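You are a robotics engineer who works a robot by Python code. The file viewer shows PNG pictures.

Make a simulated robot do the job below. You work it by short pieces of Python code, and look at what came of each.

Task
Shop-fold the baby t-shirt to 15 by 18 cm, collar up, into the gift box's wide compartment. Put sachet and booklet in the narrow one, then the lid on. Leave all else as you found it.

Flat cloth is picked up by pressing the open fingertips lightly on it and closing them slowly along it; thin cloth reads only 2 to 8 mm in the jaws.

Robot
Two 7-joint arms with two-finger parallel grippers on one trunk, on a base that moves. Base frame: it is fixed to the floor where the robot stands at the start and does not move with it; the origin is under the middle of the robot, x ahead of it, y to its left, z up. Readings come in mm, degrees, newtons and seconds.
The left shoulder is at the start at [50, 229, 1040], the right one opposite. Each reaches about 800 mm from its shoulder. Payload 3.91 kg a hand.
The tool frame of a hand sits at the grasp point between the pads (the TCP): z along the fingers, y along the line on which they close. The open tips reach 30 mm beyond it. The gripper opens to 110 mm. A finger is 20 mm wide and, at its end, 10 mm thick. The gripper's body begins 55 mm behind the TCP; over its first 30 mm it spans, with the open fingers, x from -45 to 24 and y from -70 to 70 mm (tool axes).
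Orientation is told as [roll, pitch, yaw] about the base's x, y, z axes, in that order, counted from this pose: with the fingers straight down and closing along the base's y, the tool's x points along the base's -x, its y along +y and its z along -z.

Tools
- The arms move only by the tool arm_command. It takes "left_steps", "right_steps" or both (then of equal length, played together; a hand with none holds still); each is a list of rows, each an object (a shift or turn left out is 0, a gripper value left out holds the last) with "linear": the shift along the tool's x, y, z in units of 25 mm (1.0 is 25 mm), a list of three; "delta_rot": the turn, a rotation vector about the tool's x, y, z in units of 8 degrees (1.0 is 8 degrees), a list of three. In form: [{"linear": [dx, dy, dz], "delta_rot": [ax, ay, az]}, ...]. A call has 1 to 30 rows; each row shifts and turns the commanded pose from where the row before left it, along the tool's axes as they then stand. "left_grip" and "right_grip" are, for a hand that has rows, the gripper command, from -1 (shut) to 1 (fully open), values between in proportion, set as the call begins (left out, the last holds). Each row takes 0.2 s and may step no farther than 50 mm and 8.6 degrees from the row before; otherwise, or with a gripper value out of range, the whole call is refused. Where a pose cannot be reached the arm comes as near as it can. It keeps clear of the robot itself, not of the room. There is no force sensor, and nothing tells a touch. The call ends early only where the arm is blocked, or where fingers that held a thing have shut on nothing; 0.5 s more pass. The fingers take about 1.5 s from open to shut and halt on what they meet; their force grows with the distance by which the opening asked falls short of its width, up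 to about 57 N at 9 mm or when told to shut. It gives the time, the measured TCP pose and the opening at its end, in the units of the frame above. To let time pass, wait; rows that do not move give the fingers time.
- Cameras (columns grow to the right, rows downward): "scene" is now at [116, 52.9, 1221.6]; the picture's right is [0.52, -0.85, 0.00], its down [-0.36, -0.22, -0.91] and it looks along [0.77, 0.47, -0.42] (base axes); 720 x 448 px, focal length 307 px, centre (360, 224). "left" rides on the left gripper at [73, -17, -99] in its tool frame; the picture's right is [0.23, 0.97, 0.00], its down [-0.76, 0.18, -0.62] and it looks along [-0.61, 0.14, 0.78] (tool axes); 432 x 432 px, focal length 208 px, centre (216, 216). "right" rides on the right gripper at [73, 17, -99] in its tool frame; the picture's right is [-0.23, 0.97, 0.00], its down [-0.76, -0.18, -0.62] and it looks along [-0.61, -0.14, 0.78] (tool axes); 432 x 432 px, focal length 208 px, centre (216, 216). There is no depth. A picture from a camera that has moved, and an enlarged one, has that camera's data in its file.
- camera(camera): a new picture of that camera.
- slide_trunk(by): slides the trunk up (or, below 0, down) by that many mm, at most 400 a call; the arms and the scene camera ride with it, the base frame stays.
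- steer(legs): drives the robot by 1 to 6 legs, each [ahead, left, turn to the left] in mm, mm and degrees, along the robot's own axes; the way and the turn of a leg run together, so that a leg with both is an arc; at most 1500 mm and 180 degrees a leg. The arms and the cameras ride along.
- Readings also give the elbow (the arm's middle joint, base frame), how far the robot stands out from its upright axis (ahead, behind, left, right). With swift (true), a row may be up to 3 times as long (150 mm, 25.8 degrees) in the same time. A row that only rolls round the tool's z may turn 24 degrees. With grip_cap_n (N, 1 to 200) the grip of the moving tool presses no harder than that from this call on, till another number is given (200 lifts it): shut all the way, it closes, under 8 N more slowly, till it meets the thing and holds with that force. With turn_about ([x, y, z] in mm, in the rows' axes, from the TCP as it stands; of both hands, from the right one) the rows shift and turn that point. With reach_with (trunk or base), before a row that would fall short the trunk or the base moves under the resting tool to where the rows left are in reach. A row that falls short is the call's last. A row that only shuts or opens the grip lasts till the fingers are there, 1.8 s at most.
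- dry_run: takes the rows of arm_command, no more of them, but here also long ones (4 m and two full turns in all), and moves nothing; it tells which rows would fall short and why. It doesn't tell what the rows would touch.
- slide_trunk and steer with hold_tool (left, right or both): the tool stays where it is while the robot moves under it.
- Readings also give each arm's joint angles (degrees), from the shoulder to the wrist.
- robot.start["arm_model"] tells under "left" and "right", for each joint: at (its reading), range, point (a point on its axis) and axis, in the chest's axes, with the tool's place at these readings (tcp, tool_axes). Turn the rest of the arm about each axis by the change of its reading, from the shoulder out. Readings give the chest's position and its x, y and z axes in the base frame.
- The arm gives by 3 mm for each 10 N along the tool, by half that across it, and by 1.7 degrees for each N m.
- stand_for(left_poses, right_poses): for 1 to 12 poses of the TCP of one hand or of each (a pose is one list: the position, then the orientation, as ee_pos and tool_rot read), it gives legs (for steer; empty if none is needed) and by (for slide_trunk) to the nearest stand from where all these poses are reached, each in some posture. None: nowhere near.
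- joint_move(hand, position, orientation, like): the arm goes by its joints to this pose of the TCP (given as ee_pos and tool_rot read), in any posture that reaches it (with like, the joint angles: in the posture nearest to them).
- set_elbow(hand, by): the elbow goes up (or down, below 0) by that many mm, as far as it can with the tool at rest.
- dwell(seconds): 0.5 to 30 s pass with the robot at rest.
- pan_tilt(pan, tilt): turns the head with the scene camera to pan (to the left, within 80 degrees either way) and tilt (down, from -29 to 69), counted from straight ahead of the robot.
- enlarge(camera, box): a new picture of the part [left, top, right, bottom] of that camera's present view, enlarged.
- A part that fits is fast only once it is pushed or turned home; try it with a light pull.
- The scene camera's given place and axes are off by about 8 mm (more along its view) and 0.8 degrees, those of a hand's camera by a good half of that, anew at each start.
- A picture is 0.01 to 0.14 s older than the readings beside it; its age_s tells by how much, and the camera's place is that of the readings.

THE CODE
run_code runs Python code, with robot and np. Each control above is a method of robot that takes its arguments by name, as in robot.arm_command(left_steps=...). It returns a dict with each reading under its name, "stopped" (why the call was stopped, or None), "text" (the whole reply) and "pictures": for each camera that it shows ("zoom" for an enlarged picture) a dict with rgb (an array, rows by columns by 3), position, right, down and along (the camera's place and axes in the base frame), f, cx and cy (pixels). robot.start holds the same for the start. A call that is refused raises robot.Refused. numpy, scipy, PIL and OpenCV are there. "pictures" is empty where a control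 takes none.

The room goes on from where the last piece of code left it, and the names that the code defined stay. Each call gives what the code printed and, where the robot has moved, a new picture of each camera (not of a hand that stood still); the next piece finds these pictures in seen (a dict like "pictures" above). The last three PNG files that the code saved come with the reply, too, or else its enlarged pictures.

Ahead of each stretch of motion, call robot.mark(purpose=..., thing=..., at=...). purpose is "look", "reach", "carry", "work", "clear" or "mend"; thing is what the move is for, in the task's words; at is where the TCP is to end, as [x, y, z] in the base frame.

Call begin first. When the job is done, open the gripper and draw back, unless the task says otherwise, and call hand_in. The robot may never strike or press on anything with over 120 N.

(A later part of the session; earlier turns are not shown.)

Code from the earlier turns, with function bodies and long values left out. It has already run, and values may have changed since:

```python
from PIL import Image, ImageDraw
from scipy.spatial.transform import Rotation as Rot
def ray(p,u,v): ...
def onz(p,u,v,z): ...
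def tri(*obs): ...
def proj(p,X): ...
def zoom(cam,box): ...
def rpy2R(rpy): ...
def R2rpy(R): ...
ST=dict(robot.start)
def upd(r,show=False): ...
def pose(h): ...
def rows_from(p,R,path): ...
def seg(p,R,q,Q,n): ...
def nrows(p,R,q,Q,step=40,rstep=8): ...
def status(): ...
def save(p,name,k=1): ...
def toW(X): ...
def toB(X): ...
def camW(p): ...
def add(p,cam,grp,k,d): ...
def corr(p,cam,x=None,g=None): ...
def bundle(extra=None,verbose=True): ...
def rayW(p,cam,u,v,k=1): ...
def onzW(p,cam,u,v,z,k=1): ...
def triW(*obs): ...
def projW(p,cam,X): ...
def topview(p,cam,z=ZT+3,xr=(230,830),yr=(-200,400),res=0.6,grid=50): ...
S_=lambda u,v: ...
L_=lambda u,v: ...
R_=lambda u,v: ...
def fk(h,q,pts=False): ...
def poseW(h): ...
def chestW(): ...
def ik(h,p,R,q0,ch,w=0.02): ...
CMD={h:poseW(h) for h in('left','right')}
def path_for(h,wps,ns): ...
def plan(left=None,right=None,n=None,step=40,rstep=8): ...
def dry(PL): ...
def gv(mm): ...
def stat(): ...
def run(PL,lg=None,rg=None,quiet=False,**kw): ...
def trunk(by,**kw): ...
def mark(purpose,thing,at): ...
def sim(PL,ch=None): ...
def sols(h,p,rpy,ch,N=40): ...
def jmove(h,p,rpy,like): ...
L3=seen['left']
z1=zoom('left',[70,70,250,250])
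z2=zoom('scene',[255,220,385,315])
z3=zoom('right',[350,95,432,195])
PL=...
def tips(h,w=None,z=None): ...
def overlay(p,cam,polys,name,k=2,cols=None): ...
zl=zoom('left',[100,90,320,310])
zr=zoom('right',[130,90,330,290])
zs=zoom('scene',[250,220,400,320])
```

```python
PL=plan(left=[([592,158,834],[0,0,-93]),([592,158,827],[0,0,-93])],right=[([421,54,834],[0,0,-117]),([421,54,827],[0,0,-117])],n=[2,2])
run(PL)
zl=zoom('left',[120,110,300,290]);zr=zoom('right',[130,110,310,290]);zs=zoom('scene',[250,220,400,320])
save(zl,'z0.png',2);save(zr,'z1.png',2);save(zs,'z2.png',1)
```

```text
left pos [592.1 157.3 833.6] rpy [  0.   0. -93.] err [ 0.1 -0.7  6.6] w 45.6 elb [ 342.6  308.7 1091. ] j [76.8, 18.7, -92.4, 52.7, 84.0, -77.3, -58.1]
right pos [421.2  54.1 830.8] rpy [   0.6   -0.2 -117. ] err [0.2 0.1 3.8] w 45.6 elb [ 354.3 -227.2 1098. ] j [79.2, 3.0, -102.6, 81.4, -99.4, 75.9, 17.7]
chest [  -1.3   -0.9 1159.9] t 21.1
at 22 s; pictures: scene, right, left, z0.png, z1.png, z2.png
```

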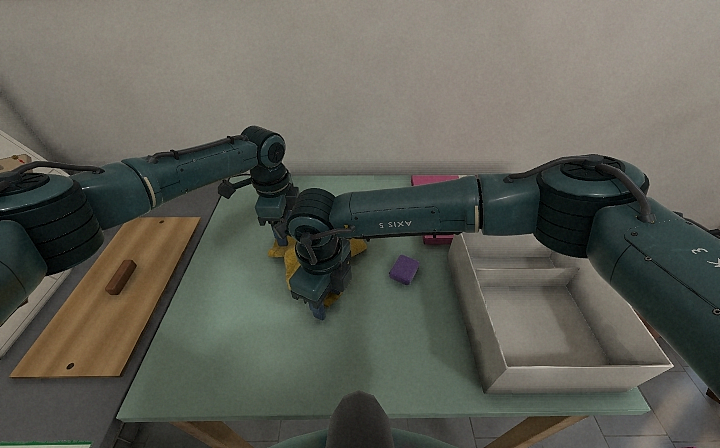

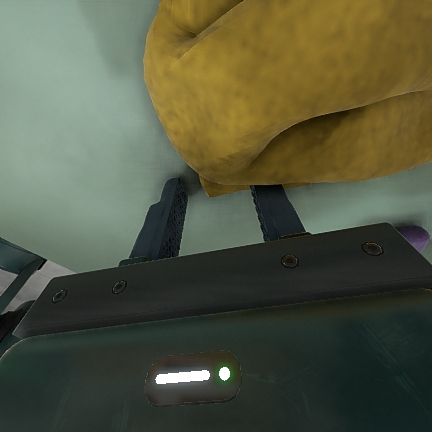

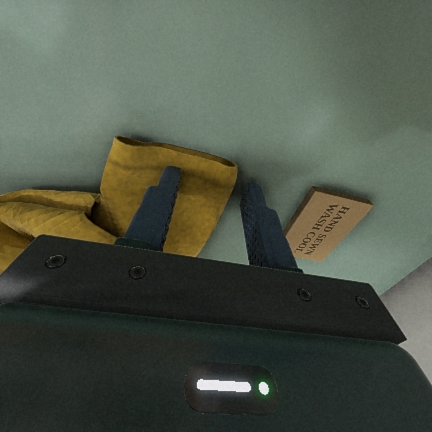

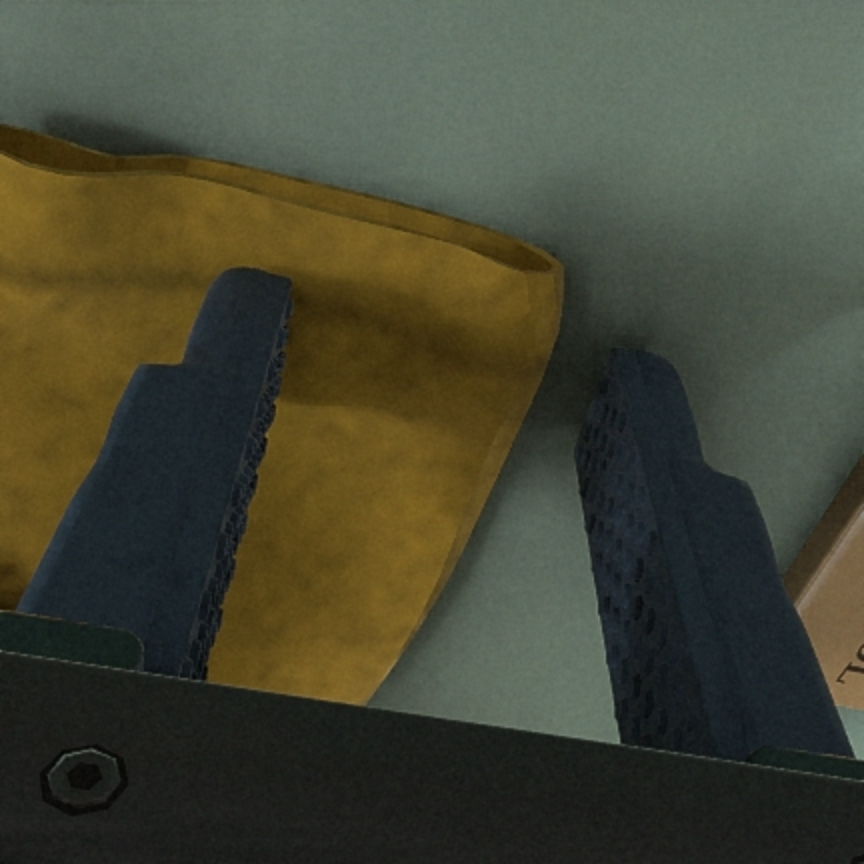

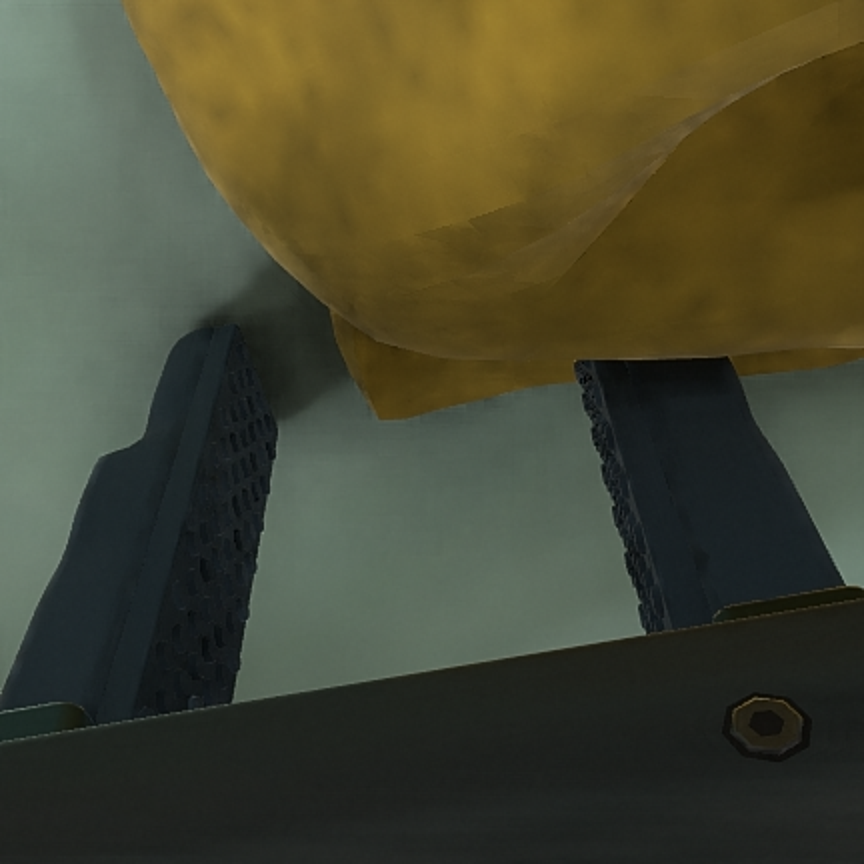

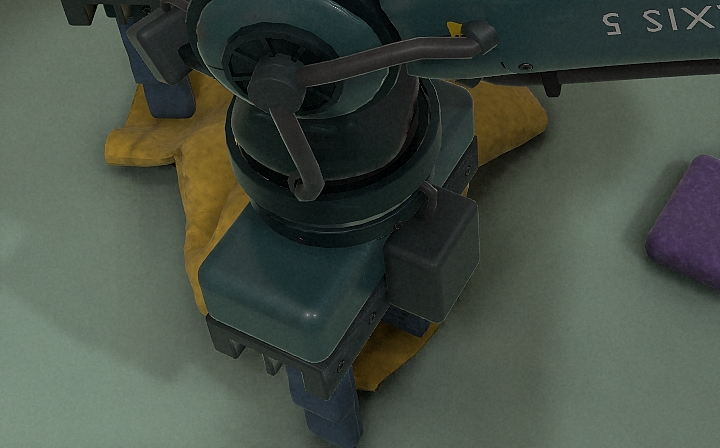

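```python
PL=plan(left=[([592,158,831.3],[0,0,-93])],right=[([421,54,828.6],[0,0,-117])],n=[1])
run(PL)
zl_,zr_=poseW('left')[0][2],poseW('right')[0][2]
def hold(hs,n=1): return {h:[CMD[h]]*n for h in hs}
if zl_<835 and zr_<832:
    run(hold(['left','right'],1),lg=0,rg=0,grip_cap_n=6)
```

```text
left pos [591.5 157.6 834.5] rpy [ -0.1   0.  -93. ] err [-0.5 -0.4  3.2] w 45.6 elb [ 342.   310.  1090.8] j [76.9, 19.0, -92.3, 53.2, 84.0, -77.5, -57.9]
right pos [421.1  53.9 830.9] rpy [   0.4    0.1 -117. ] err [ 0.1 -0.1  2.3] w 45.6 elb [ 354.7 -228.5 1098. ] j [79.3, 3.3, -102.5, 81.8, -99.4, 75.7, 17.9]
chest [  -0.6   -0.9 1159.6] t 22.1
left pos [591.5 157.6 833.5] rpy [  0.1  -0.2 -93. ] err [-0.5 -0.4  2.2] w 3.6 elb [ 341.4  311.3 1089.9] j [76.7, 19.2, -92.0, 53.5, 83.8, -77.3, -57.7]
right pos [421.4  53.9 831.2] rpy [   0.2    0.2 -117.1] err [ 0.4 -0.1  2.6] w 3.8 elb [ 354.5 -229.2 1097.9] j [79.2, 3.4, -102.4, 81.8, -99.3, 75.7, 17.7]
chest [  -0.4   -0.8 1159.7] t 25.9
at 26 s; pictures: scene, right, left
```

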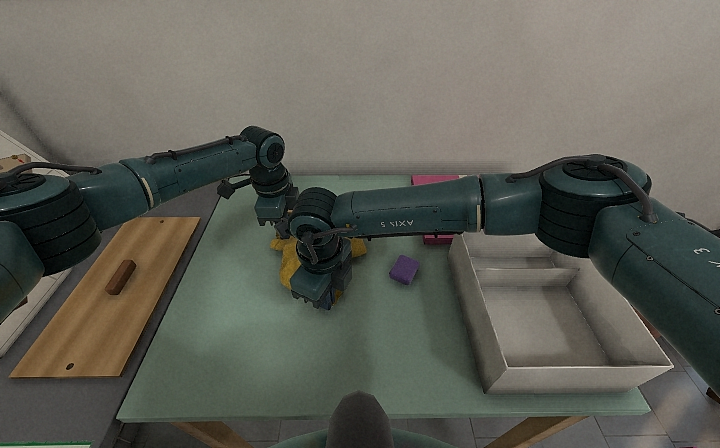

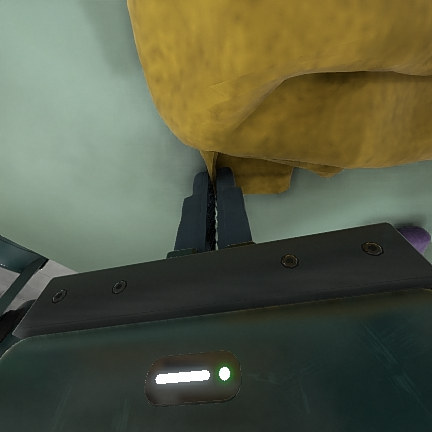

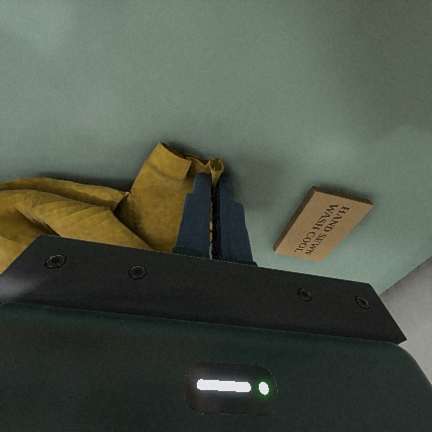

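```python
mark('work','baby t-shirt',[480,270,1150])
PL=plan(left=[([585,165,880],[0,0,-93]),([520,230,1030],[0,0,-91]),([480,270,1150],[0,0,-90])],right=[([421,45,880],[0,0,-115]),([455,5,1030],[0,0,-100]),([480,-10,1150],[0,0,-90])],n=[3,5,4])
t=dry(PL);print(t);sim(PL)
if 'every row' in t: run(PL,lg=0,rg=0,grip_cap_n=35)
```

```text
every row is in reach
left end q [ 106.2   47.6  -80.4   87.5  100.7 -111.8  -47.2] worst 0.0 elbow [ 263.3  443.9 1225.3]
right end q [107.6  10.  -82.   72.4 -76.3 105.4 -24.4] worst 0.0 elbow [ 343.1 -264.  1255.7]
left pos [ 477.7  270.1 1149.9] rpy [  0.1   0.1 -90. ] err [-2.3  0.1 -0.1] w 2.9 elb [ 256.4  446.3 1241. ] j [111.0, 48.5, -87.5, 88.4, 103.8, -108.4, -47.5]
right pos [ 479.7  -10.3 1150. ] rpy [ -0.1   0.  -89.8] err [-0.3 -0.3 -0. ] w 3.1 elb [ 338.5 -266.3 1268.9] j [110.3, 10.4, -86.4, 72.8, -72.6, 102.6, -25.3]
chest [   0.2   -0.7 1160.8] t 28.9
at 29 s; pictures: scene, right, left
```

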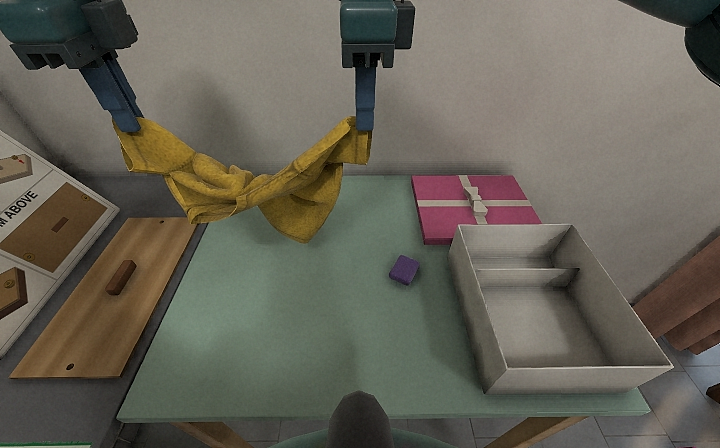

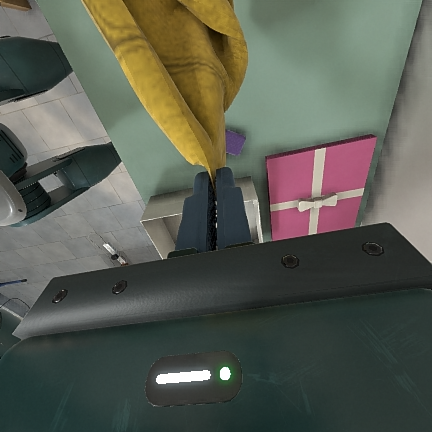

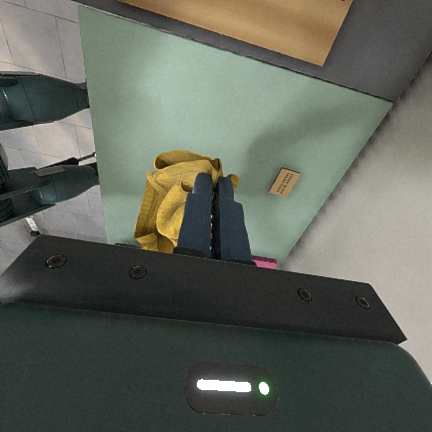

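```python
zs=zoom('scene',[100,95,390,270]);zl=zoom('left',[120,130,270,280]);zr=zoom('right',[70,0,290,220])
save(zs,'z0.png',2);save(zl,'z1.png',2);save(zr,'z2.png',2)
```

```text
at 30 s; pictures: z0.png, z1.png, z2.png
```

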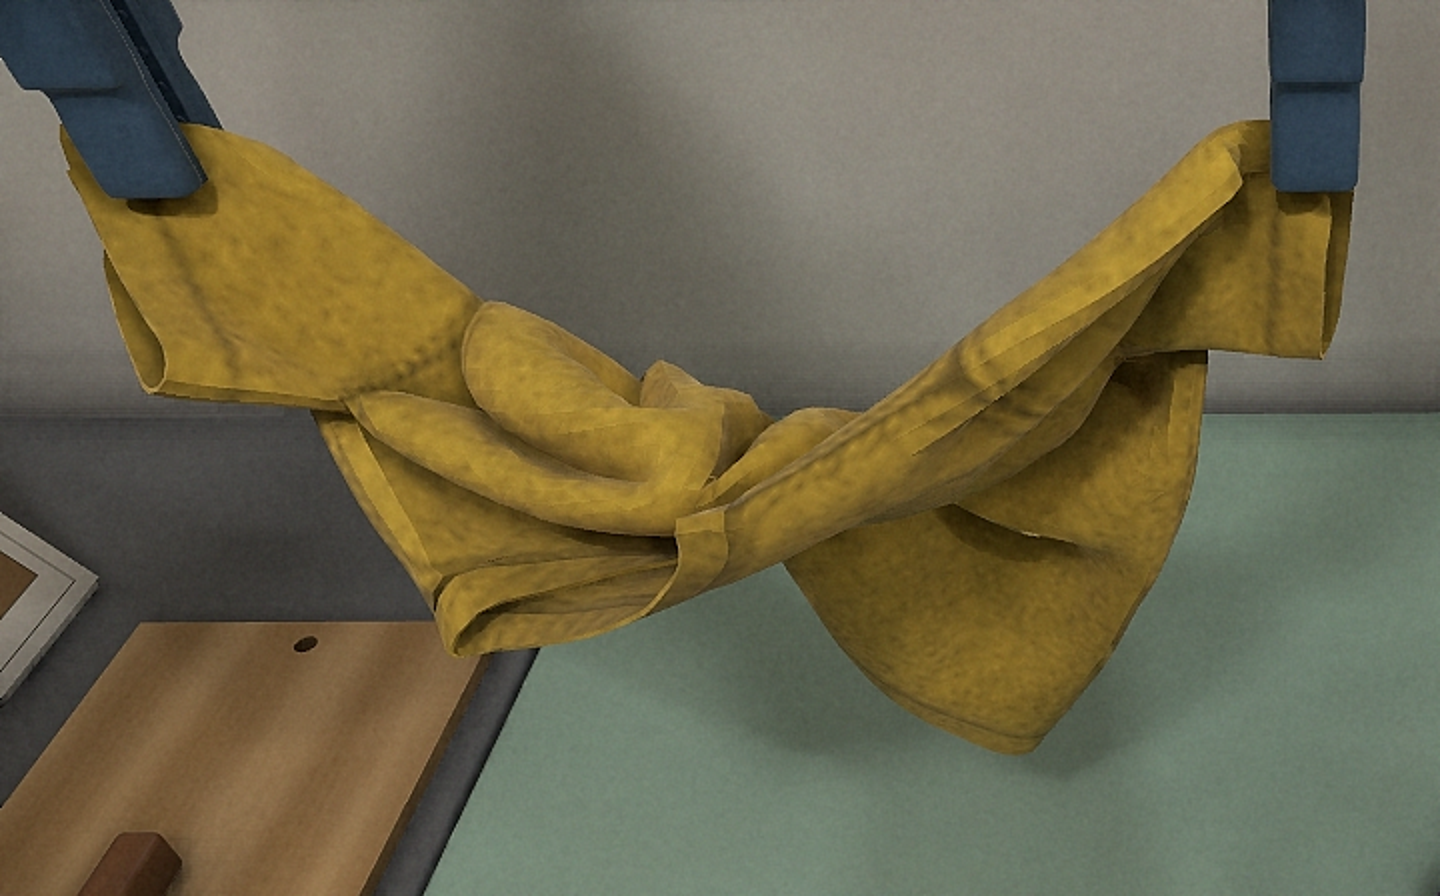

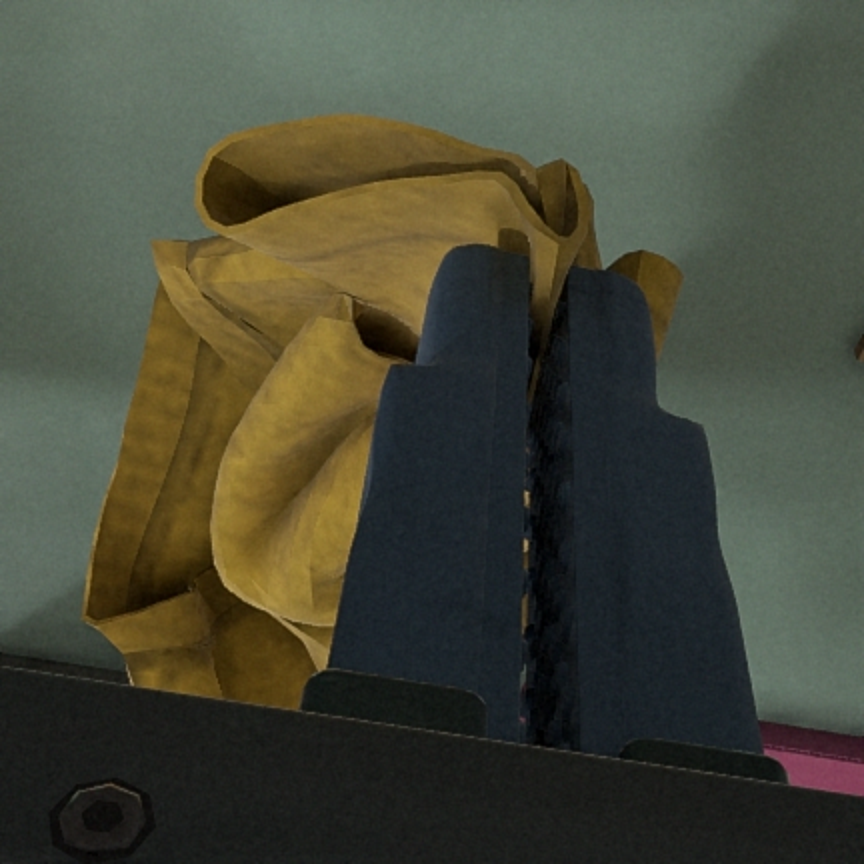

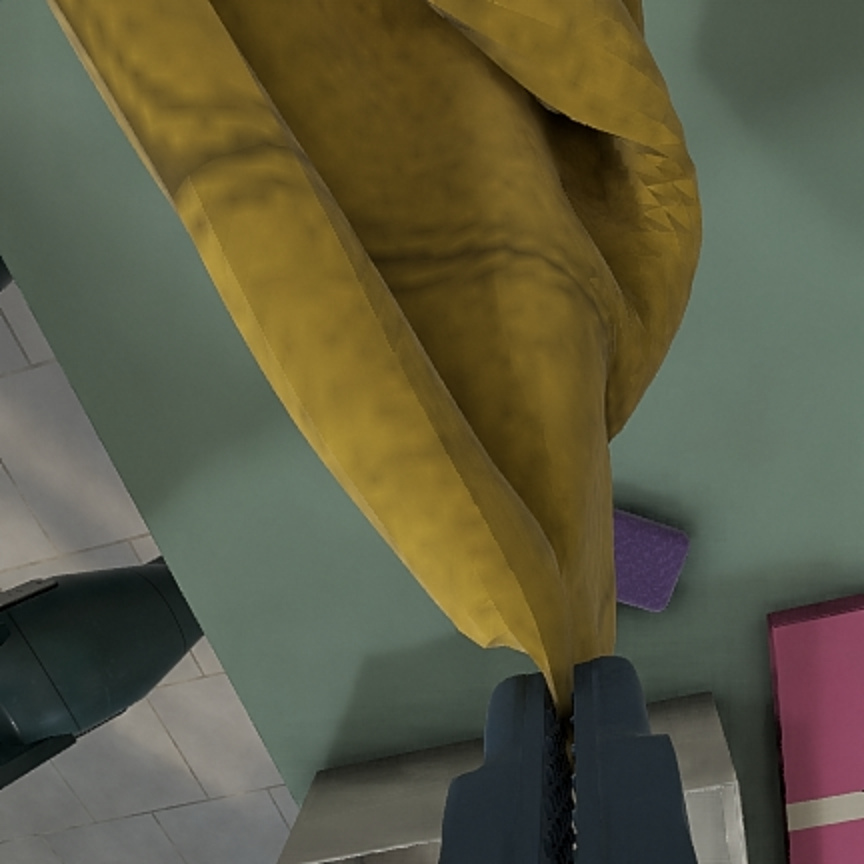

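```python
def Rt(yaw,rx=0,ry=0): return Rot.from_euler('y',ry,degrees=True).as_matrix()@Rot.from_euler('x',rx,degrees=True).as_matrix()@rpy2R([0,0,yaw])
def curve(f,n): return [f(t) for t in np.arange(1,n+1)/n]
sm=lambda t:np.clip(t,0,1)**2*(3-2*np.clip(t,0,1))
for yend in (110,120,130,140):
    PL={'left':curve(lambda t:(np.array([480+20*t,270-50*sm(t*3),1150+40*sm(t*3)]),Rt(-90+(yend+90)*sm(t*0.999)*0+(yend+90)*t**1.25,rx=-28*sm(t*3))),30),
        'right':curve(lambda t:(np.array([480-20*t,-10,1150+15*sm(t*3)]),Rt(-90)),30)}
    try: print(yend,dry(PL))
    except Exception as e: print(yend,e)
    sim(PL)
```

```text
110 every row is in reach
left end q [ 123.6   47.  -105.9   78.5  134.1  -88.4  143.3] worst 0.0 elbow [ 241.2  441.7 1281.2]
right end q [112.   11.5 -85.1  76.5 -70.7 103.6 -21.8] worst 0.0 elbow [ 334.8 -272.2 1277.9]
120 every row is in reach
left end q [ 124.6   46.8 -107.5   78.5  135.   -87.9  152.8] worst 0.0 elbow [ 239.9  441.  1284.4]
right end q [112.   11.5 -85.1  76.5 -70.7 103.6 -21.8] worst 0.0 elbow [ 334.8 -272.2 1277.9]
130 every row is in reach
left end q [ 125.6   46.5 -109.1   78.5  135.9  -87.3  162.3] worst 0.0 elbow [ 238.6  440.2 1287.7]
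right end q [112.   11.5 -85.1  76.5 -70.7 103.6 -21.8] worst 0.0 elbow [ 334.8 -272.2 1277.9]
140 every row is in reach
left end q [ 126.6   46.3 -110.8   78.5  136.9  -86.8  171.7] worst 0.0 elbow [ 237.3  439.3 1291. ]
right end q [112.   11.5 -85.1  76.5 -70.7 103.6 -21.8] worst 0.0 elbow [ 334.8 -272.2 1277.9]
at 30 s; pictures: scene
```

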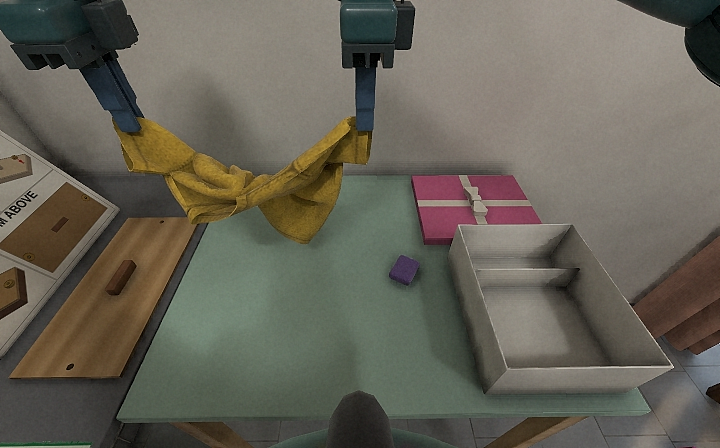

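```python
mark('work','baby t-shirt',[500,220,1190])
pl=curve(lambda t:(np.array([480+20*t,270-50*t,1150+40*t]),Rt(-90+48*t,rx=-28*t)),7)
pl+=curve(lambda t:(pl[6][0],Rt(-42+172*t,rx=-28)),12)
pr=curve(lambda t:(np.array([480-20*t,-10,1150+15*t]),Rt(-90)),7);pr+=[pr[-1]]*12
run({'left':pl,'right':pr})
zs=zoom('scene',[130,40,430,300]);save(zs,'z0.png',2)
```

```text
left pos [ 498.3  219.9 1190.3] rpy [ 18.8  21.2 133.6] err [-1.7 -0.1  0.3] w 2.9 elb [ 238.   441.9 1286. ] j [125.3, 47.1, -108.4, 79.2, 135.5, -87.3, 162.8]
right pos [ 459.5   -9.9 1163.8] rpy [ -0.1   0.  -89.9] err [-0.5  0.1 -1.2] w 3.1 elb [ 332.4 -272.7 1283. ] j [113.1, 11.6, -86.8, 76.6, -69.4, 102.5, -22.2]
chest [   0.3   -0.6 1160.9] t 34.8
at 35 s; pictures: scene, right, left, z0.png
```

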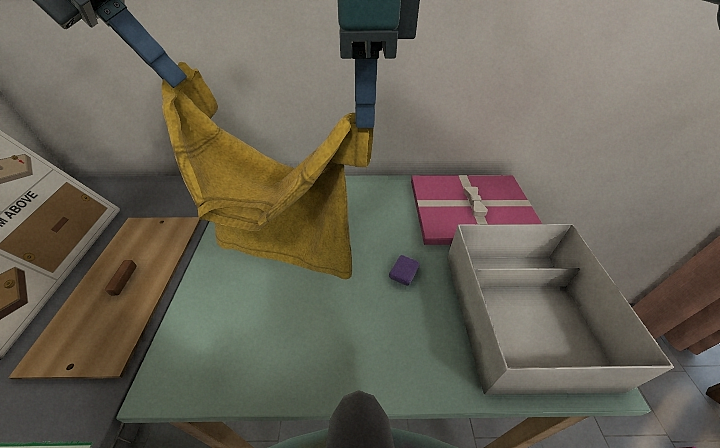

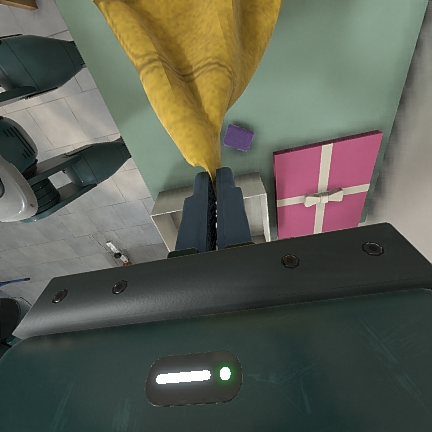

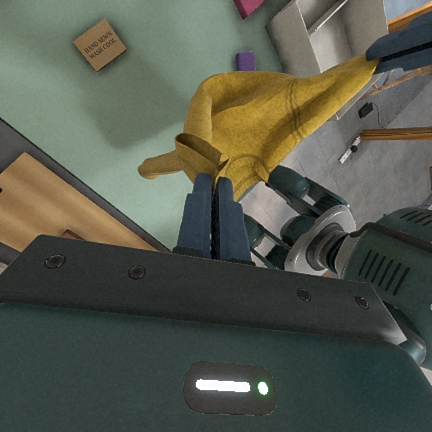

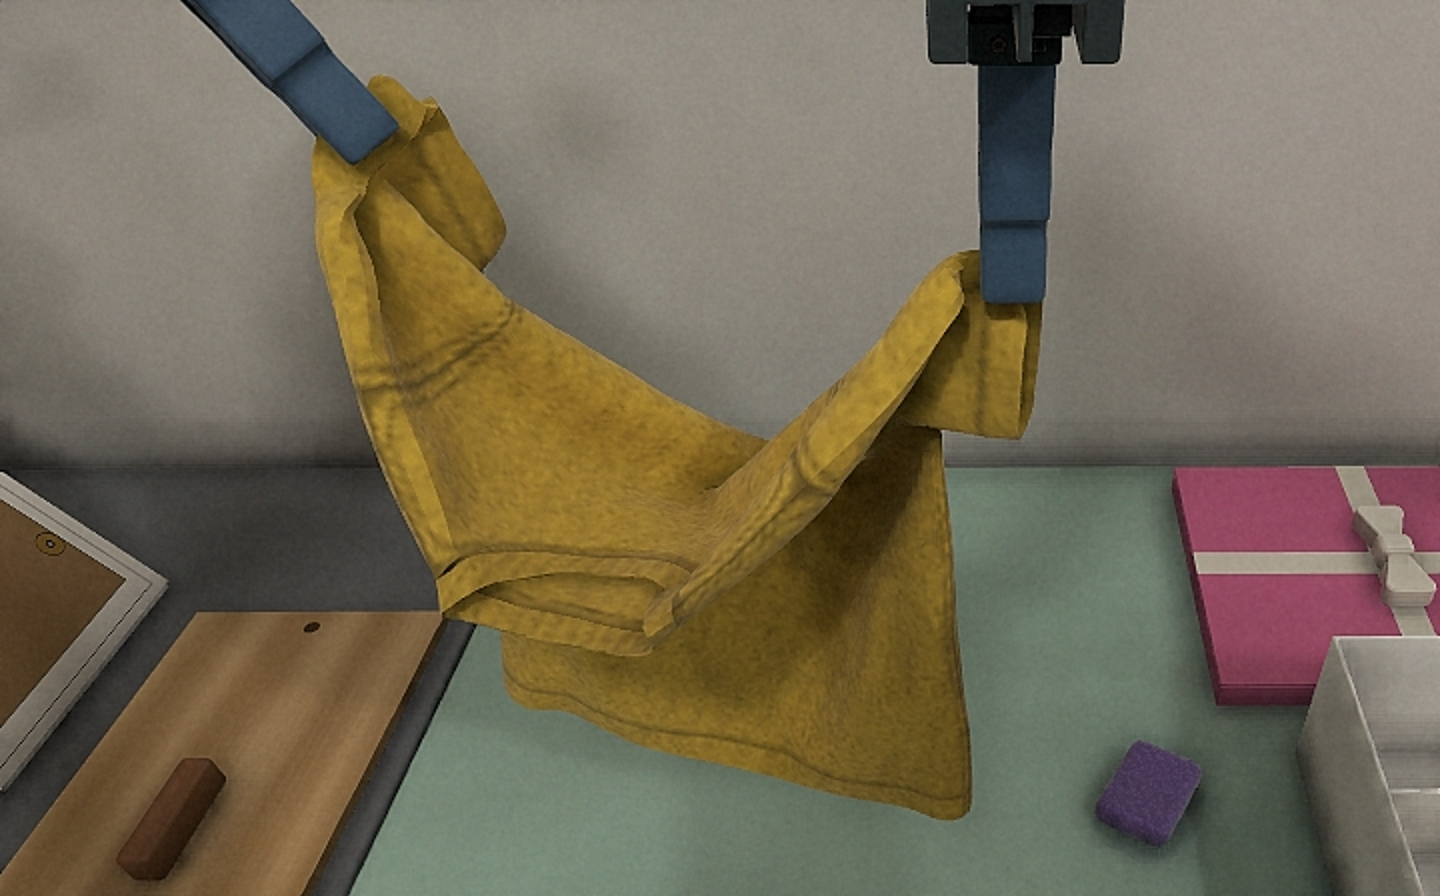

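```python
zl=zoom('left',[125,10,395,280]);save(zl,'z1.png',2)
zc=zoom('scene',[180,165,300,240]);save(zc,'z0.png',2)
zr=zoom('right',[80,0,290,210]);save(zr,'z2.png',1)
```

```text
at 37 s; pictures: z1.png, z0.png, z2.png
```

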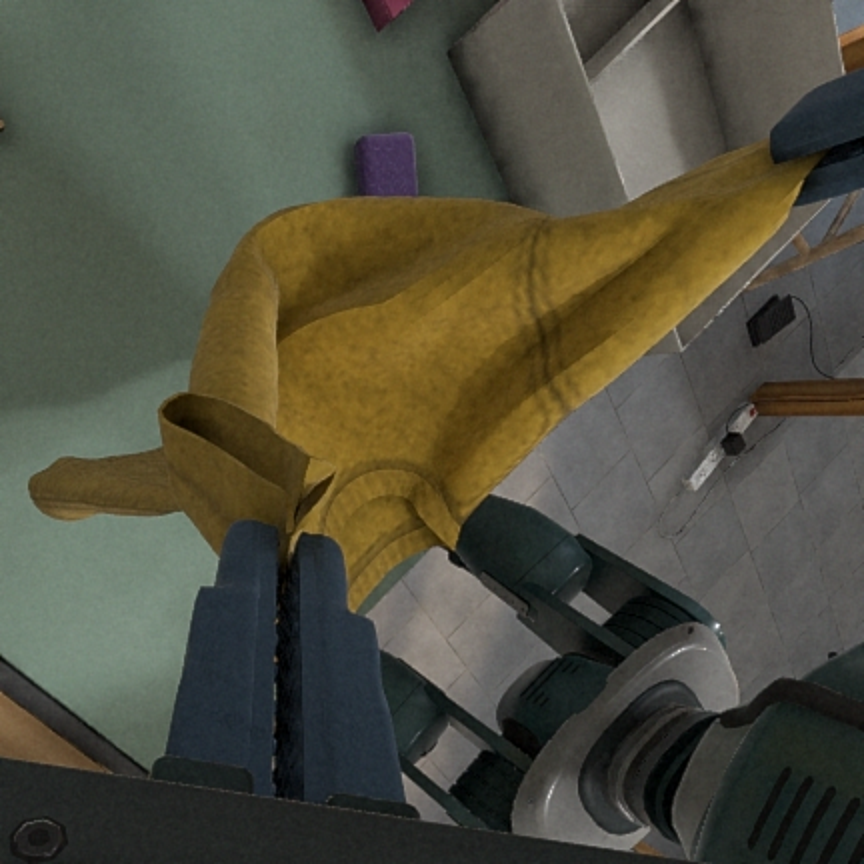

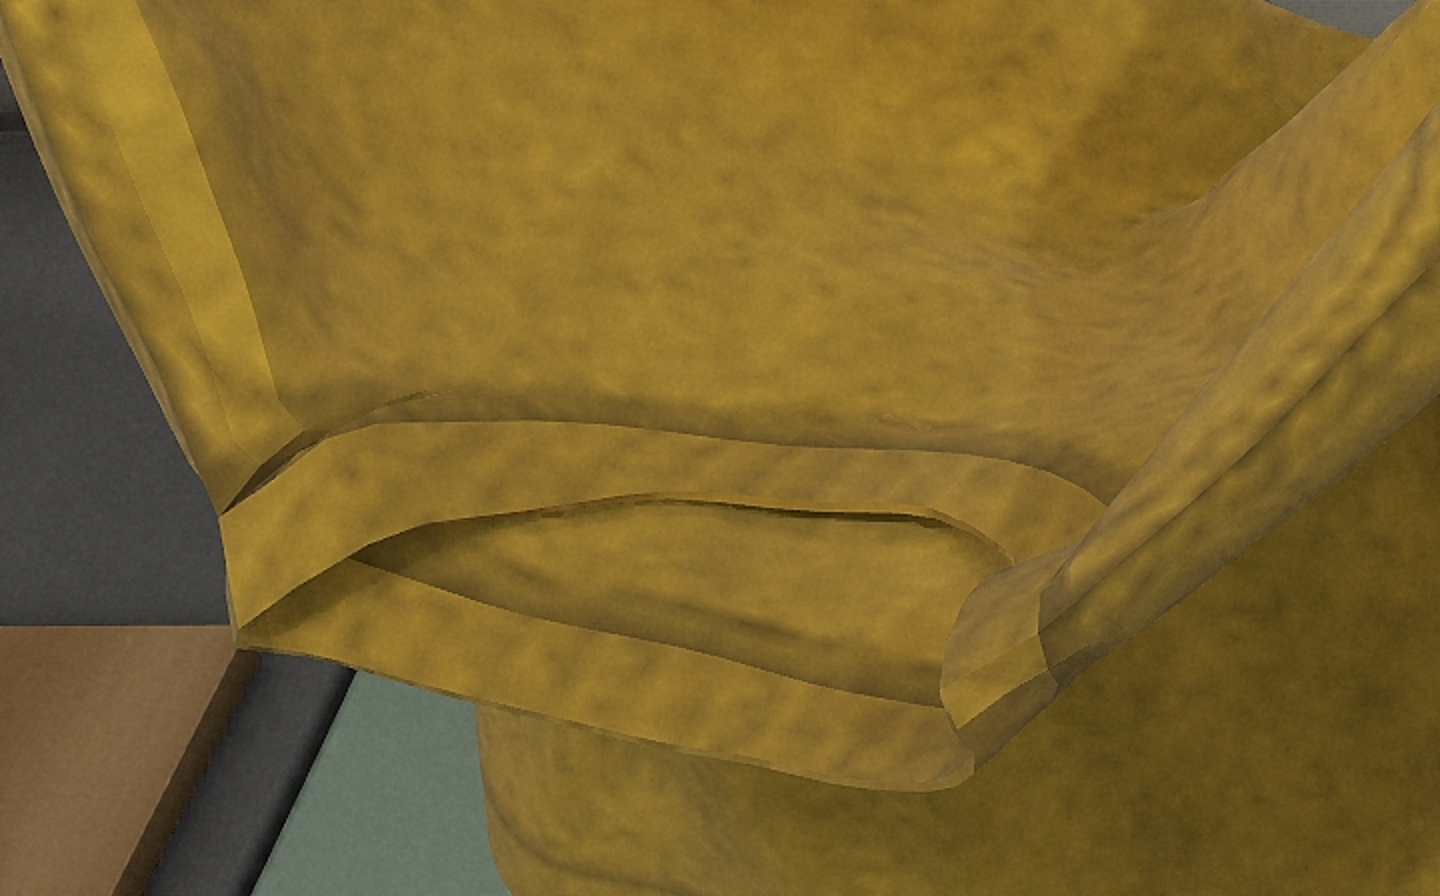

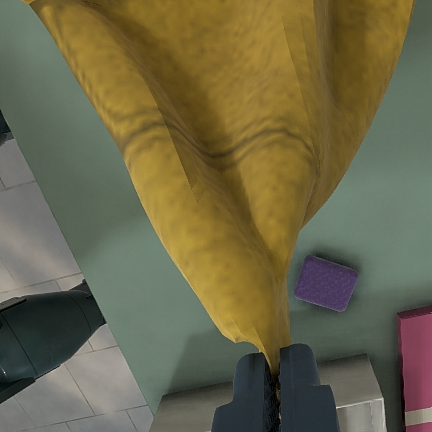

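```python
cR=triW((zs,'scene',650,637,2),(zl,'left',455,548,2));sR=triW((zs,'scene',812,490,2),(zl,'left',563,418,2));print(cR,sR)
pR=poseW('right')[0]+[0,0,-25];pL=poseW('left')[0]+poseW('left')[1]@[0,0,25]
print(pR,pL,np.linalg.norm(pR-sR[0]),np.linalg.norm(cR[0]-sR[0]),np.linalg.norm(pR-cR[0]))
o,d=rayW(zs,'scene',443,611,2)
for t in range(380,480,15): X=o+d*t;print(X,np.linalg.norm(X-pL),np.linalg.norm(X-cR[0]))
print('hem L',triW((zs,'scene',510,700,2),(zl,'left',32,495,2)))
```

```text
(array([ 389.1,  119.1, 1037.3]), [2.0, 2.0]) (array([ 421.1,   63.1, 1074.8]), [4.4, 4.4])
[ 459.5   -9.9 1138.8] [ 498.4  208.1 1168.2] 104.39860732580976 74.67136870356178 178.66184508701625
[ 371.4  171.9 1068.6] 165.462891140572 63.88004181034665
[ 381.1  178.7 1059.3] 162.76102536176126 63.99529666912106
[ 390.8  185.4 1050.1] 161.41355088414062 67.52878090004286
[ 400.5  192.2 1040.9] 161.45438192022613 73.99239490598454
[ 410.2  198.9 1031.6] 162.88247442084537 82.70195135545683
[ 419.9  205.6 1022.4] 165.6619555168673 93.02876443378968
[ 429.6  212.4 1013.1] 169.72644619471546 104.49444610195656
hem L (array([514.5, 254.6, 866.3]), [4.1, 4.1])
at 37 s; pictures: none, as the robot has not moved
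```

```python
mark('work','baby t-shirt',[440,335,1170])
PL=plan(left=[([440,335,1170],Rt(130,rx=-25))],right=[([410,-35,1165],Rt(-88,rx=8))],n=[6])
t=dry(PL);print(t);sim(PL)
if 'every row' in t:
    run(PL); zs=zoom('scene',[30,70,430,330]);save(zs,'z0.png',2)
```

```text
every row is in reach
left end q [ 130.3   65.2 -110.9   87.4  129.   -96.5  156.2] worst 0.0 elbow [ 167.   501.9 1250.6]
right end q [111.9  23.8 -82.1  95.1 -65.9  96.5 -16.1] worst 0.0 elbow [ 319.9 -336.6 1272.2]
left pos [ 438.1  334.7 1169.8] rpy [ 16.4  19.1 132.8] err [-1.9 -0.3 -0.2] w 2.9 elb [ 165.2  503.  1249. ] j [130.5, 65.8, -110.8, 88.2, 128.7, -96.3, 156.6]
right pos [ 409.1  -34.8 1164.3] rpy [  0.2   8.  -88. ] err [-0.9  0.2 -0.7] w 3.1 elb [ 320.3 -336.9 1271.1] j [111.7, 23.7, -81.9, 95.3, -66.0, 96.5, -15.8]
chest [   0.2   -0.6 1160.9] t 38.2
at 38 s; pictures: scene, right, left, z0.png
```

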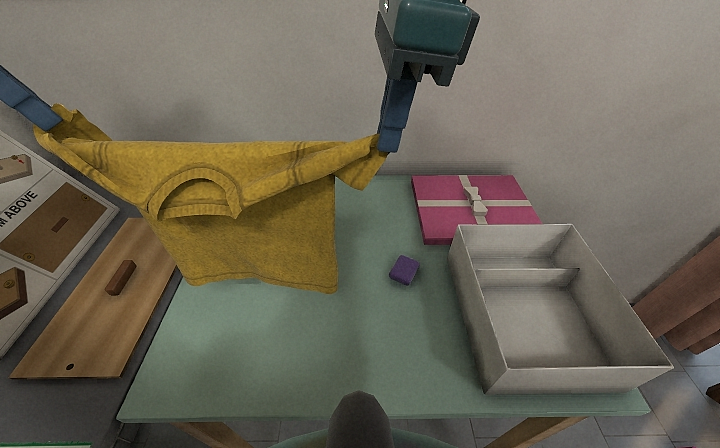

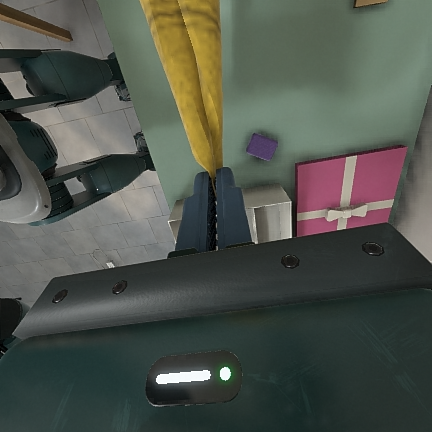

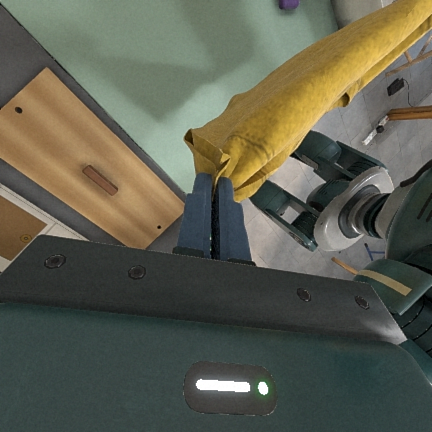

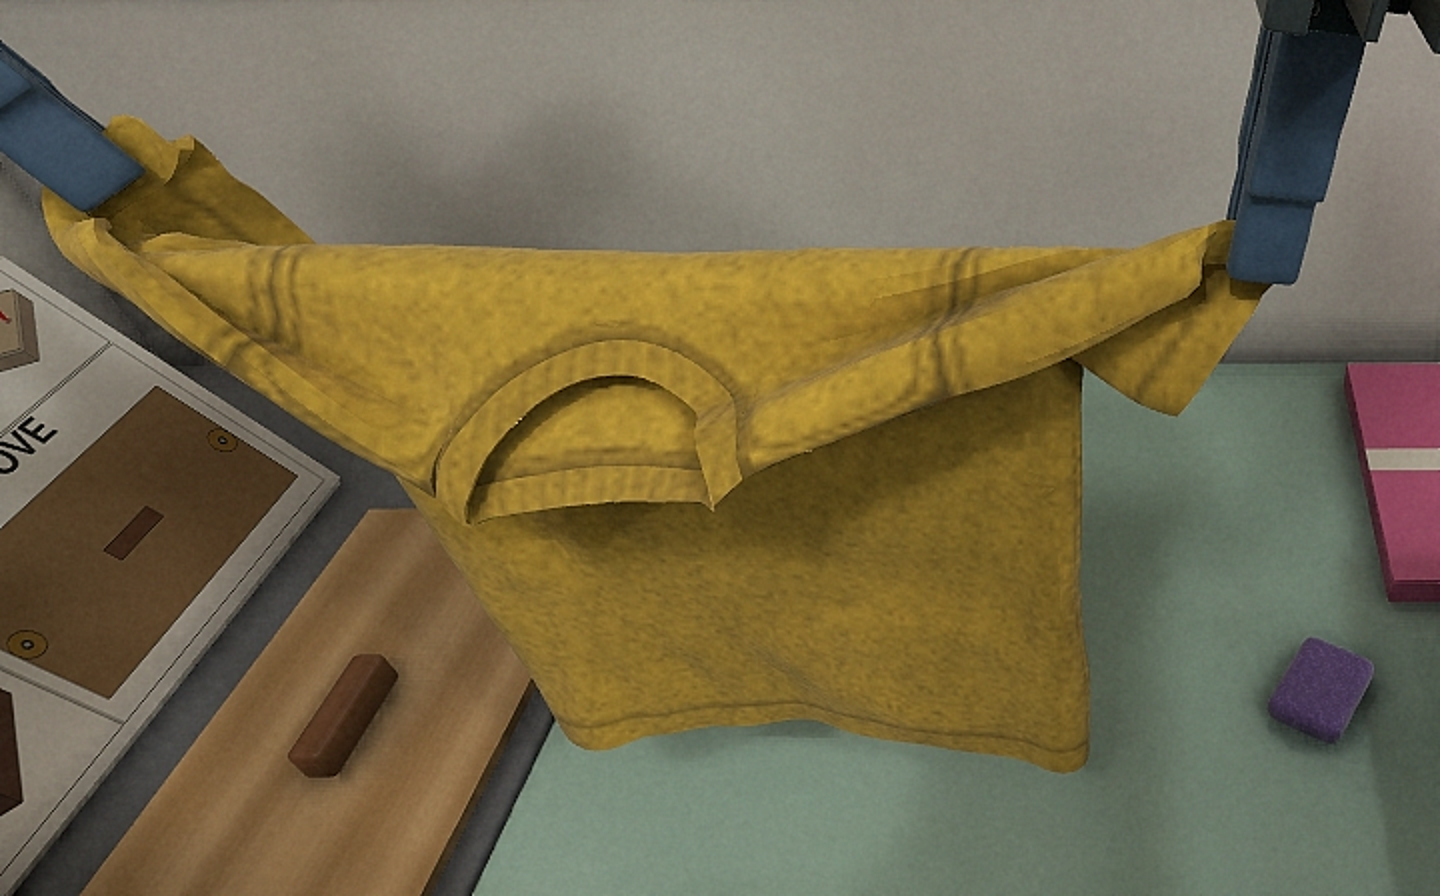

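```python
from scipy.interpolate import CubicSpline, PchipInterpolator
def smooth(pts,step=35):
    pts=np.array(pts,float);s_=np.r_[0,np.cumsum(np.linalg.norm(np.diff(pts,axis=0),axis=1))]
    f=PchipInterpolator(s_,pts);return f,s_[-1]
def samp(pts,n):
    f,L=smooth(pts);tt=np.linspace(0,L,400);Pp=f(tt);ss=np.r_[0,np.cumsum(np.linalg.norm(np.diff(Pp,axis=0),axis=1))]
    return [f(np.interp(ss[-1]*k/n,ss,tt)) for k in range(1,n+1)]
print(onzW(zs,'scene',1075,770,905,2),onzW(zs,'scene',590,748,905,2))
RL,RR=CMD['left'][1],CMD['right'][1]
mid=[(425,1167),(540,1140),(608,1078),(585,1030),(490,975),(400,925)]
pts=samp(mid,17)
pl=[(np.array([x+15*max(0,1-i/6)+3,335,z-1]),RL) for i,(x,z) in enumerate(pts)]
pr=[(np.array([x-15*max(0,1-i/6)-3,-36,z]),RR) for i,(x,z) in enumerate(pts)]
PL={'left':pl,'right':pr};t=dry(PL);print(t);sim(PL)
if 'every row' in t:
    mark('work','baby t-shirt',[403,335,925]);run(PL); zs=zoom('scene',[100,190,440,400]);save(zs,'z0.png',2)
```

```text
[376.5  35.7 905. ] [390.6 249.  905. ]
every row is in reach
left end q [ 105.2   77.3 -119.5  104.7  114.1  -65.4  148.1] worst 0.0 elbow [ 134.9  527.  1173.8]
right end q [ 89.8  27.1 -98.6 108.8 -91.8  73.9 -10.4] worst 0.0 elbow [ 335.1 -353.4 1156.8]
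left pos [401.6 334.1 923.9] rpy [ 16.7  19.2 132.8] err [-1.4 -0.9 -0.1] w 2.9 elb [ 133.5  527.7 1174.1] j [105.7, 77.7, -120.1, 105.2, 114.1, -65.0, 148.0]
right pos [394.9 -36.2 924.2] rpy [  0.3   7.9 -88. ] err [-2.1 -0.2 -0.8] w 3.1 elb [ 334.9 -354.3 1155.9] j [89.6, 27.1, -98.6, 109.1, -92.2, 74.0, -10.1]
chest [   0.2   -0.6 1161.1] t 44.1
at 44 s; pictures: scene, right, left, z0.png
```

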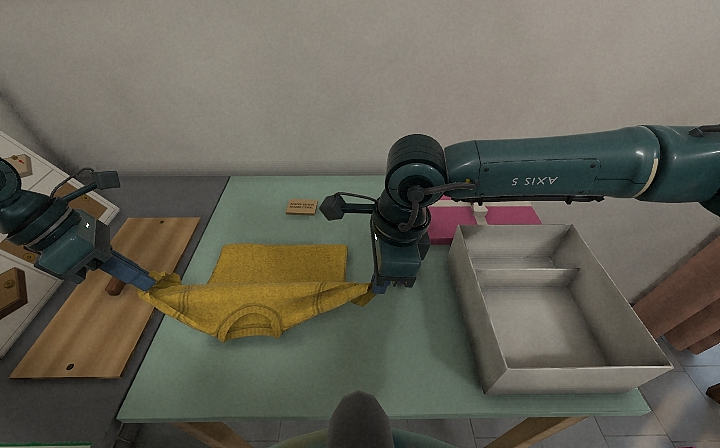

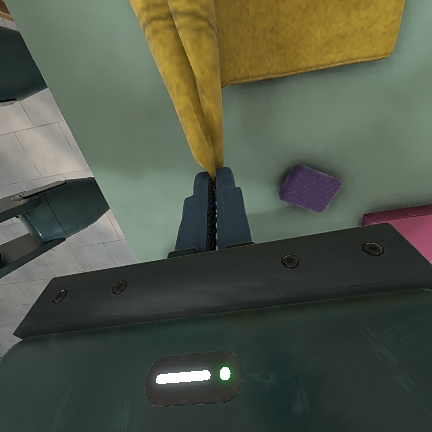

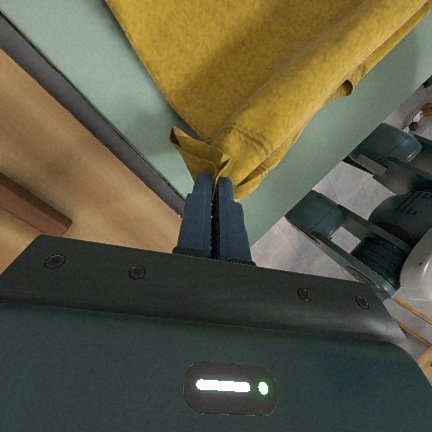

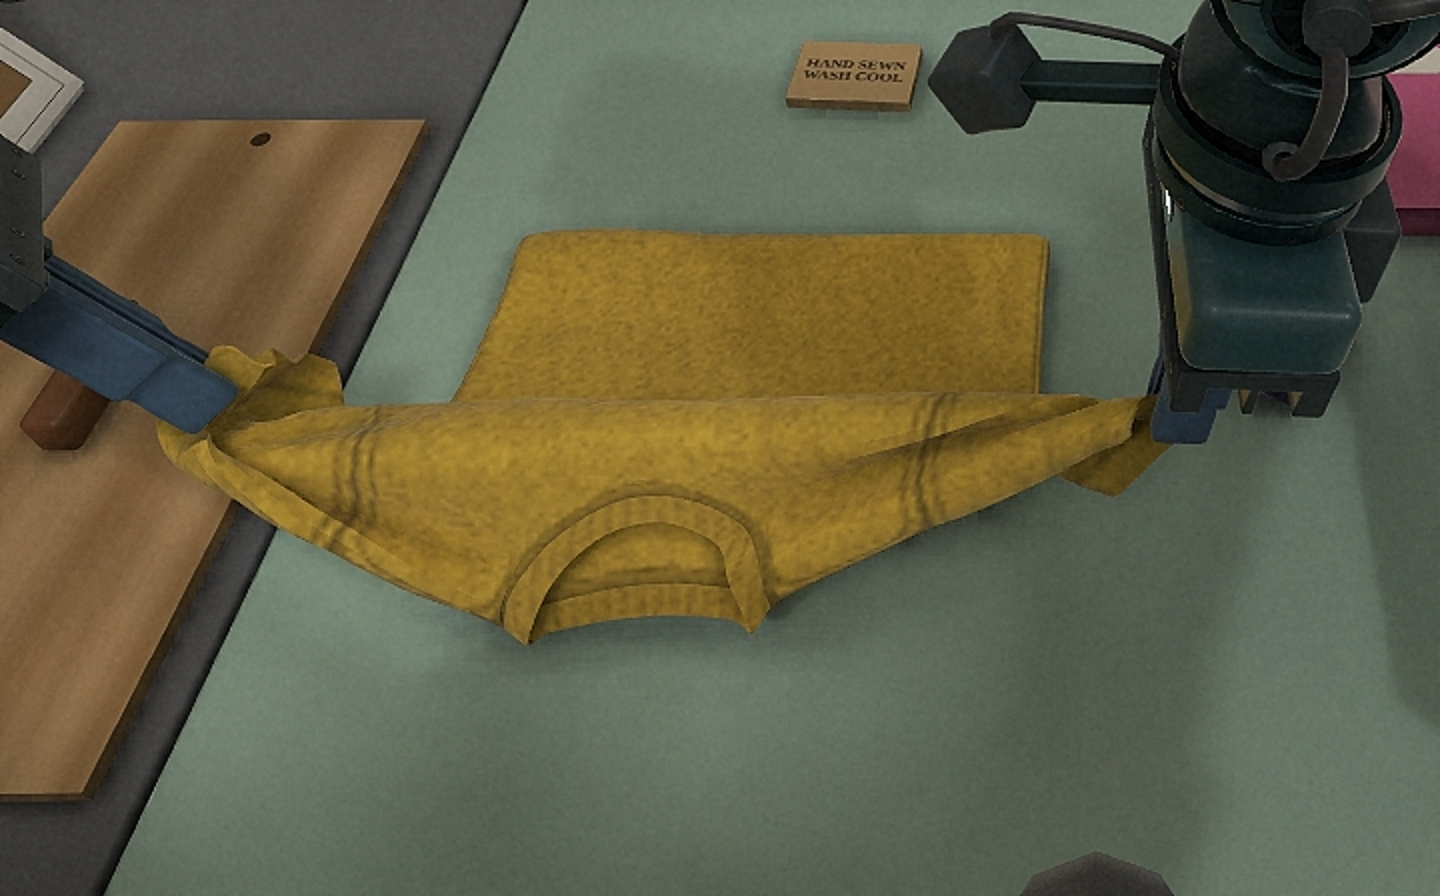

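```python
print(onzW(zs,'scene',1047,237,808,2),onzW(zs,'scene',525,237,808,2))
zr=zoom('right',[200,0,420,220]);save(zr,'z0.png',2)
zl=zoom('left',[130,0,400,270]);save(zl,'z1.png',2)
for z in (820,840,860,880): print(z,onzW(zs,'scene',528,643,z,2),onzW(zs,'scene',752,632,z,2),onzW(zs,'scene',640,400,z+15,2))
```

```text
[555.5  19.3 808. ] [559.  280.8 808. ]
820 [344.5 212.9 820. ] [347.5 128.8 820. ] [443.  189.8 835. ]
840 [335.4 204.1 840. ] [338.4 123.5 840. ] [429.4 181.8 855. ]
860 [326.4 195.3 860. ] [329.2 118.2 860. ] [415.9 173.7 875. ]
880 [317.3 186.5 880. ] [320.  112.9 880. ] [402.3 165.6 895. ]
at 45 s; pictures: z0.png, z1.png
```

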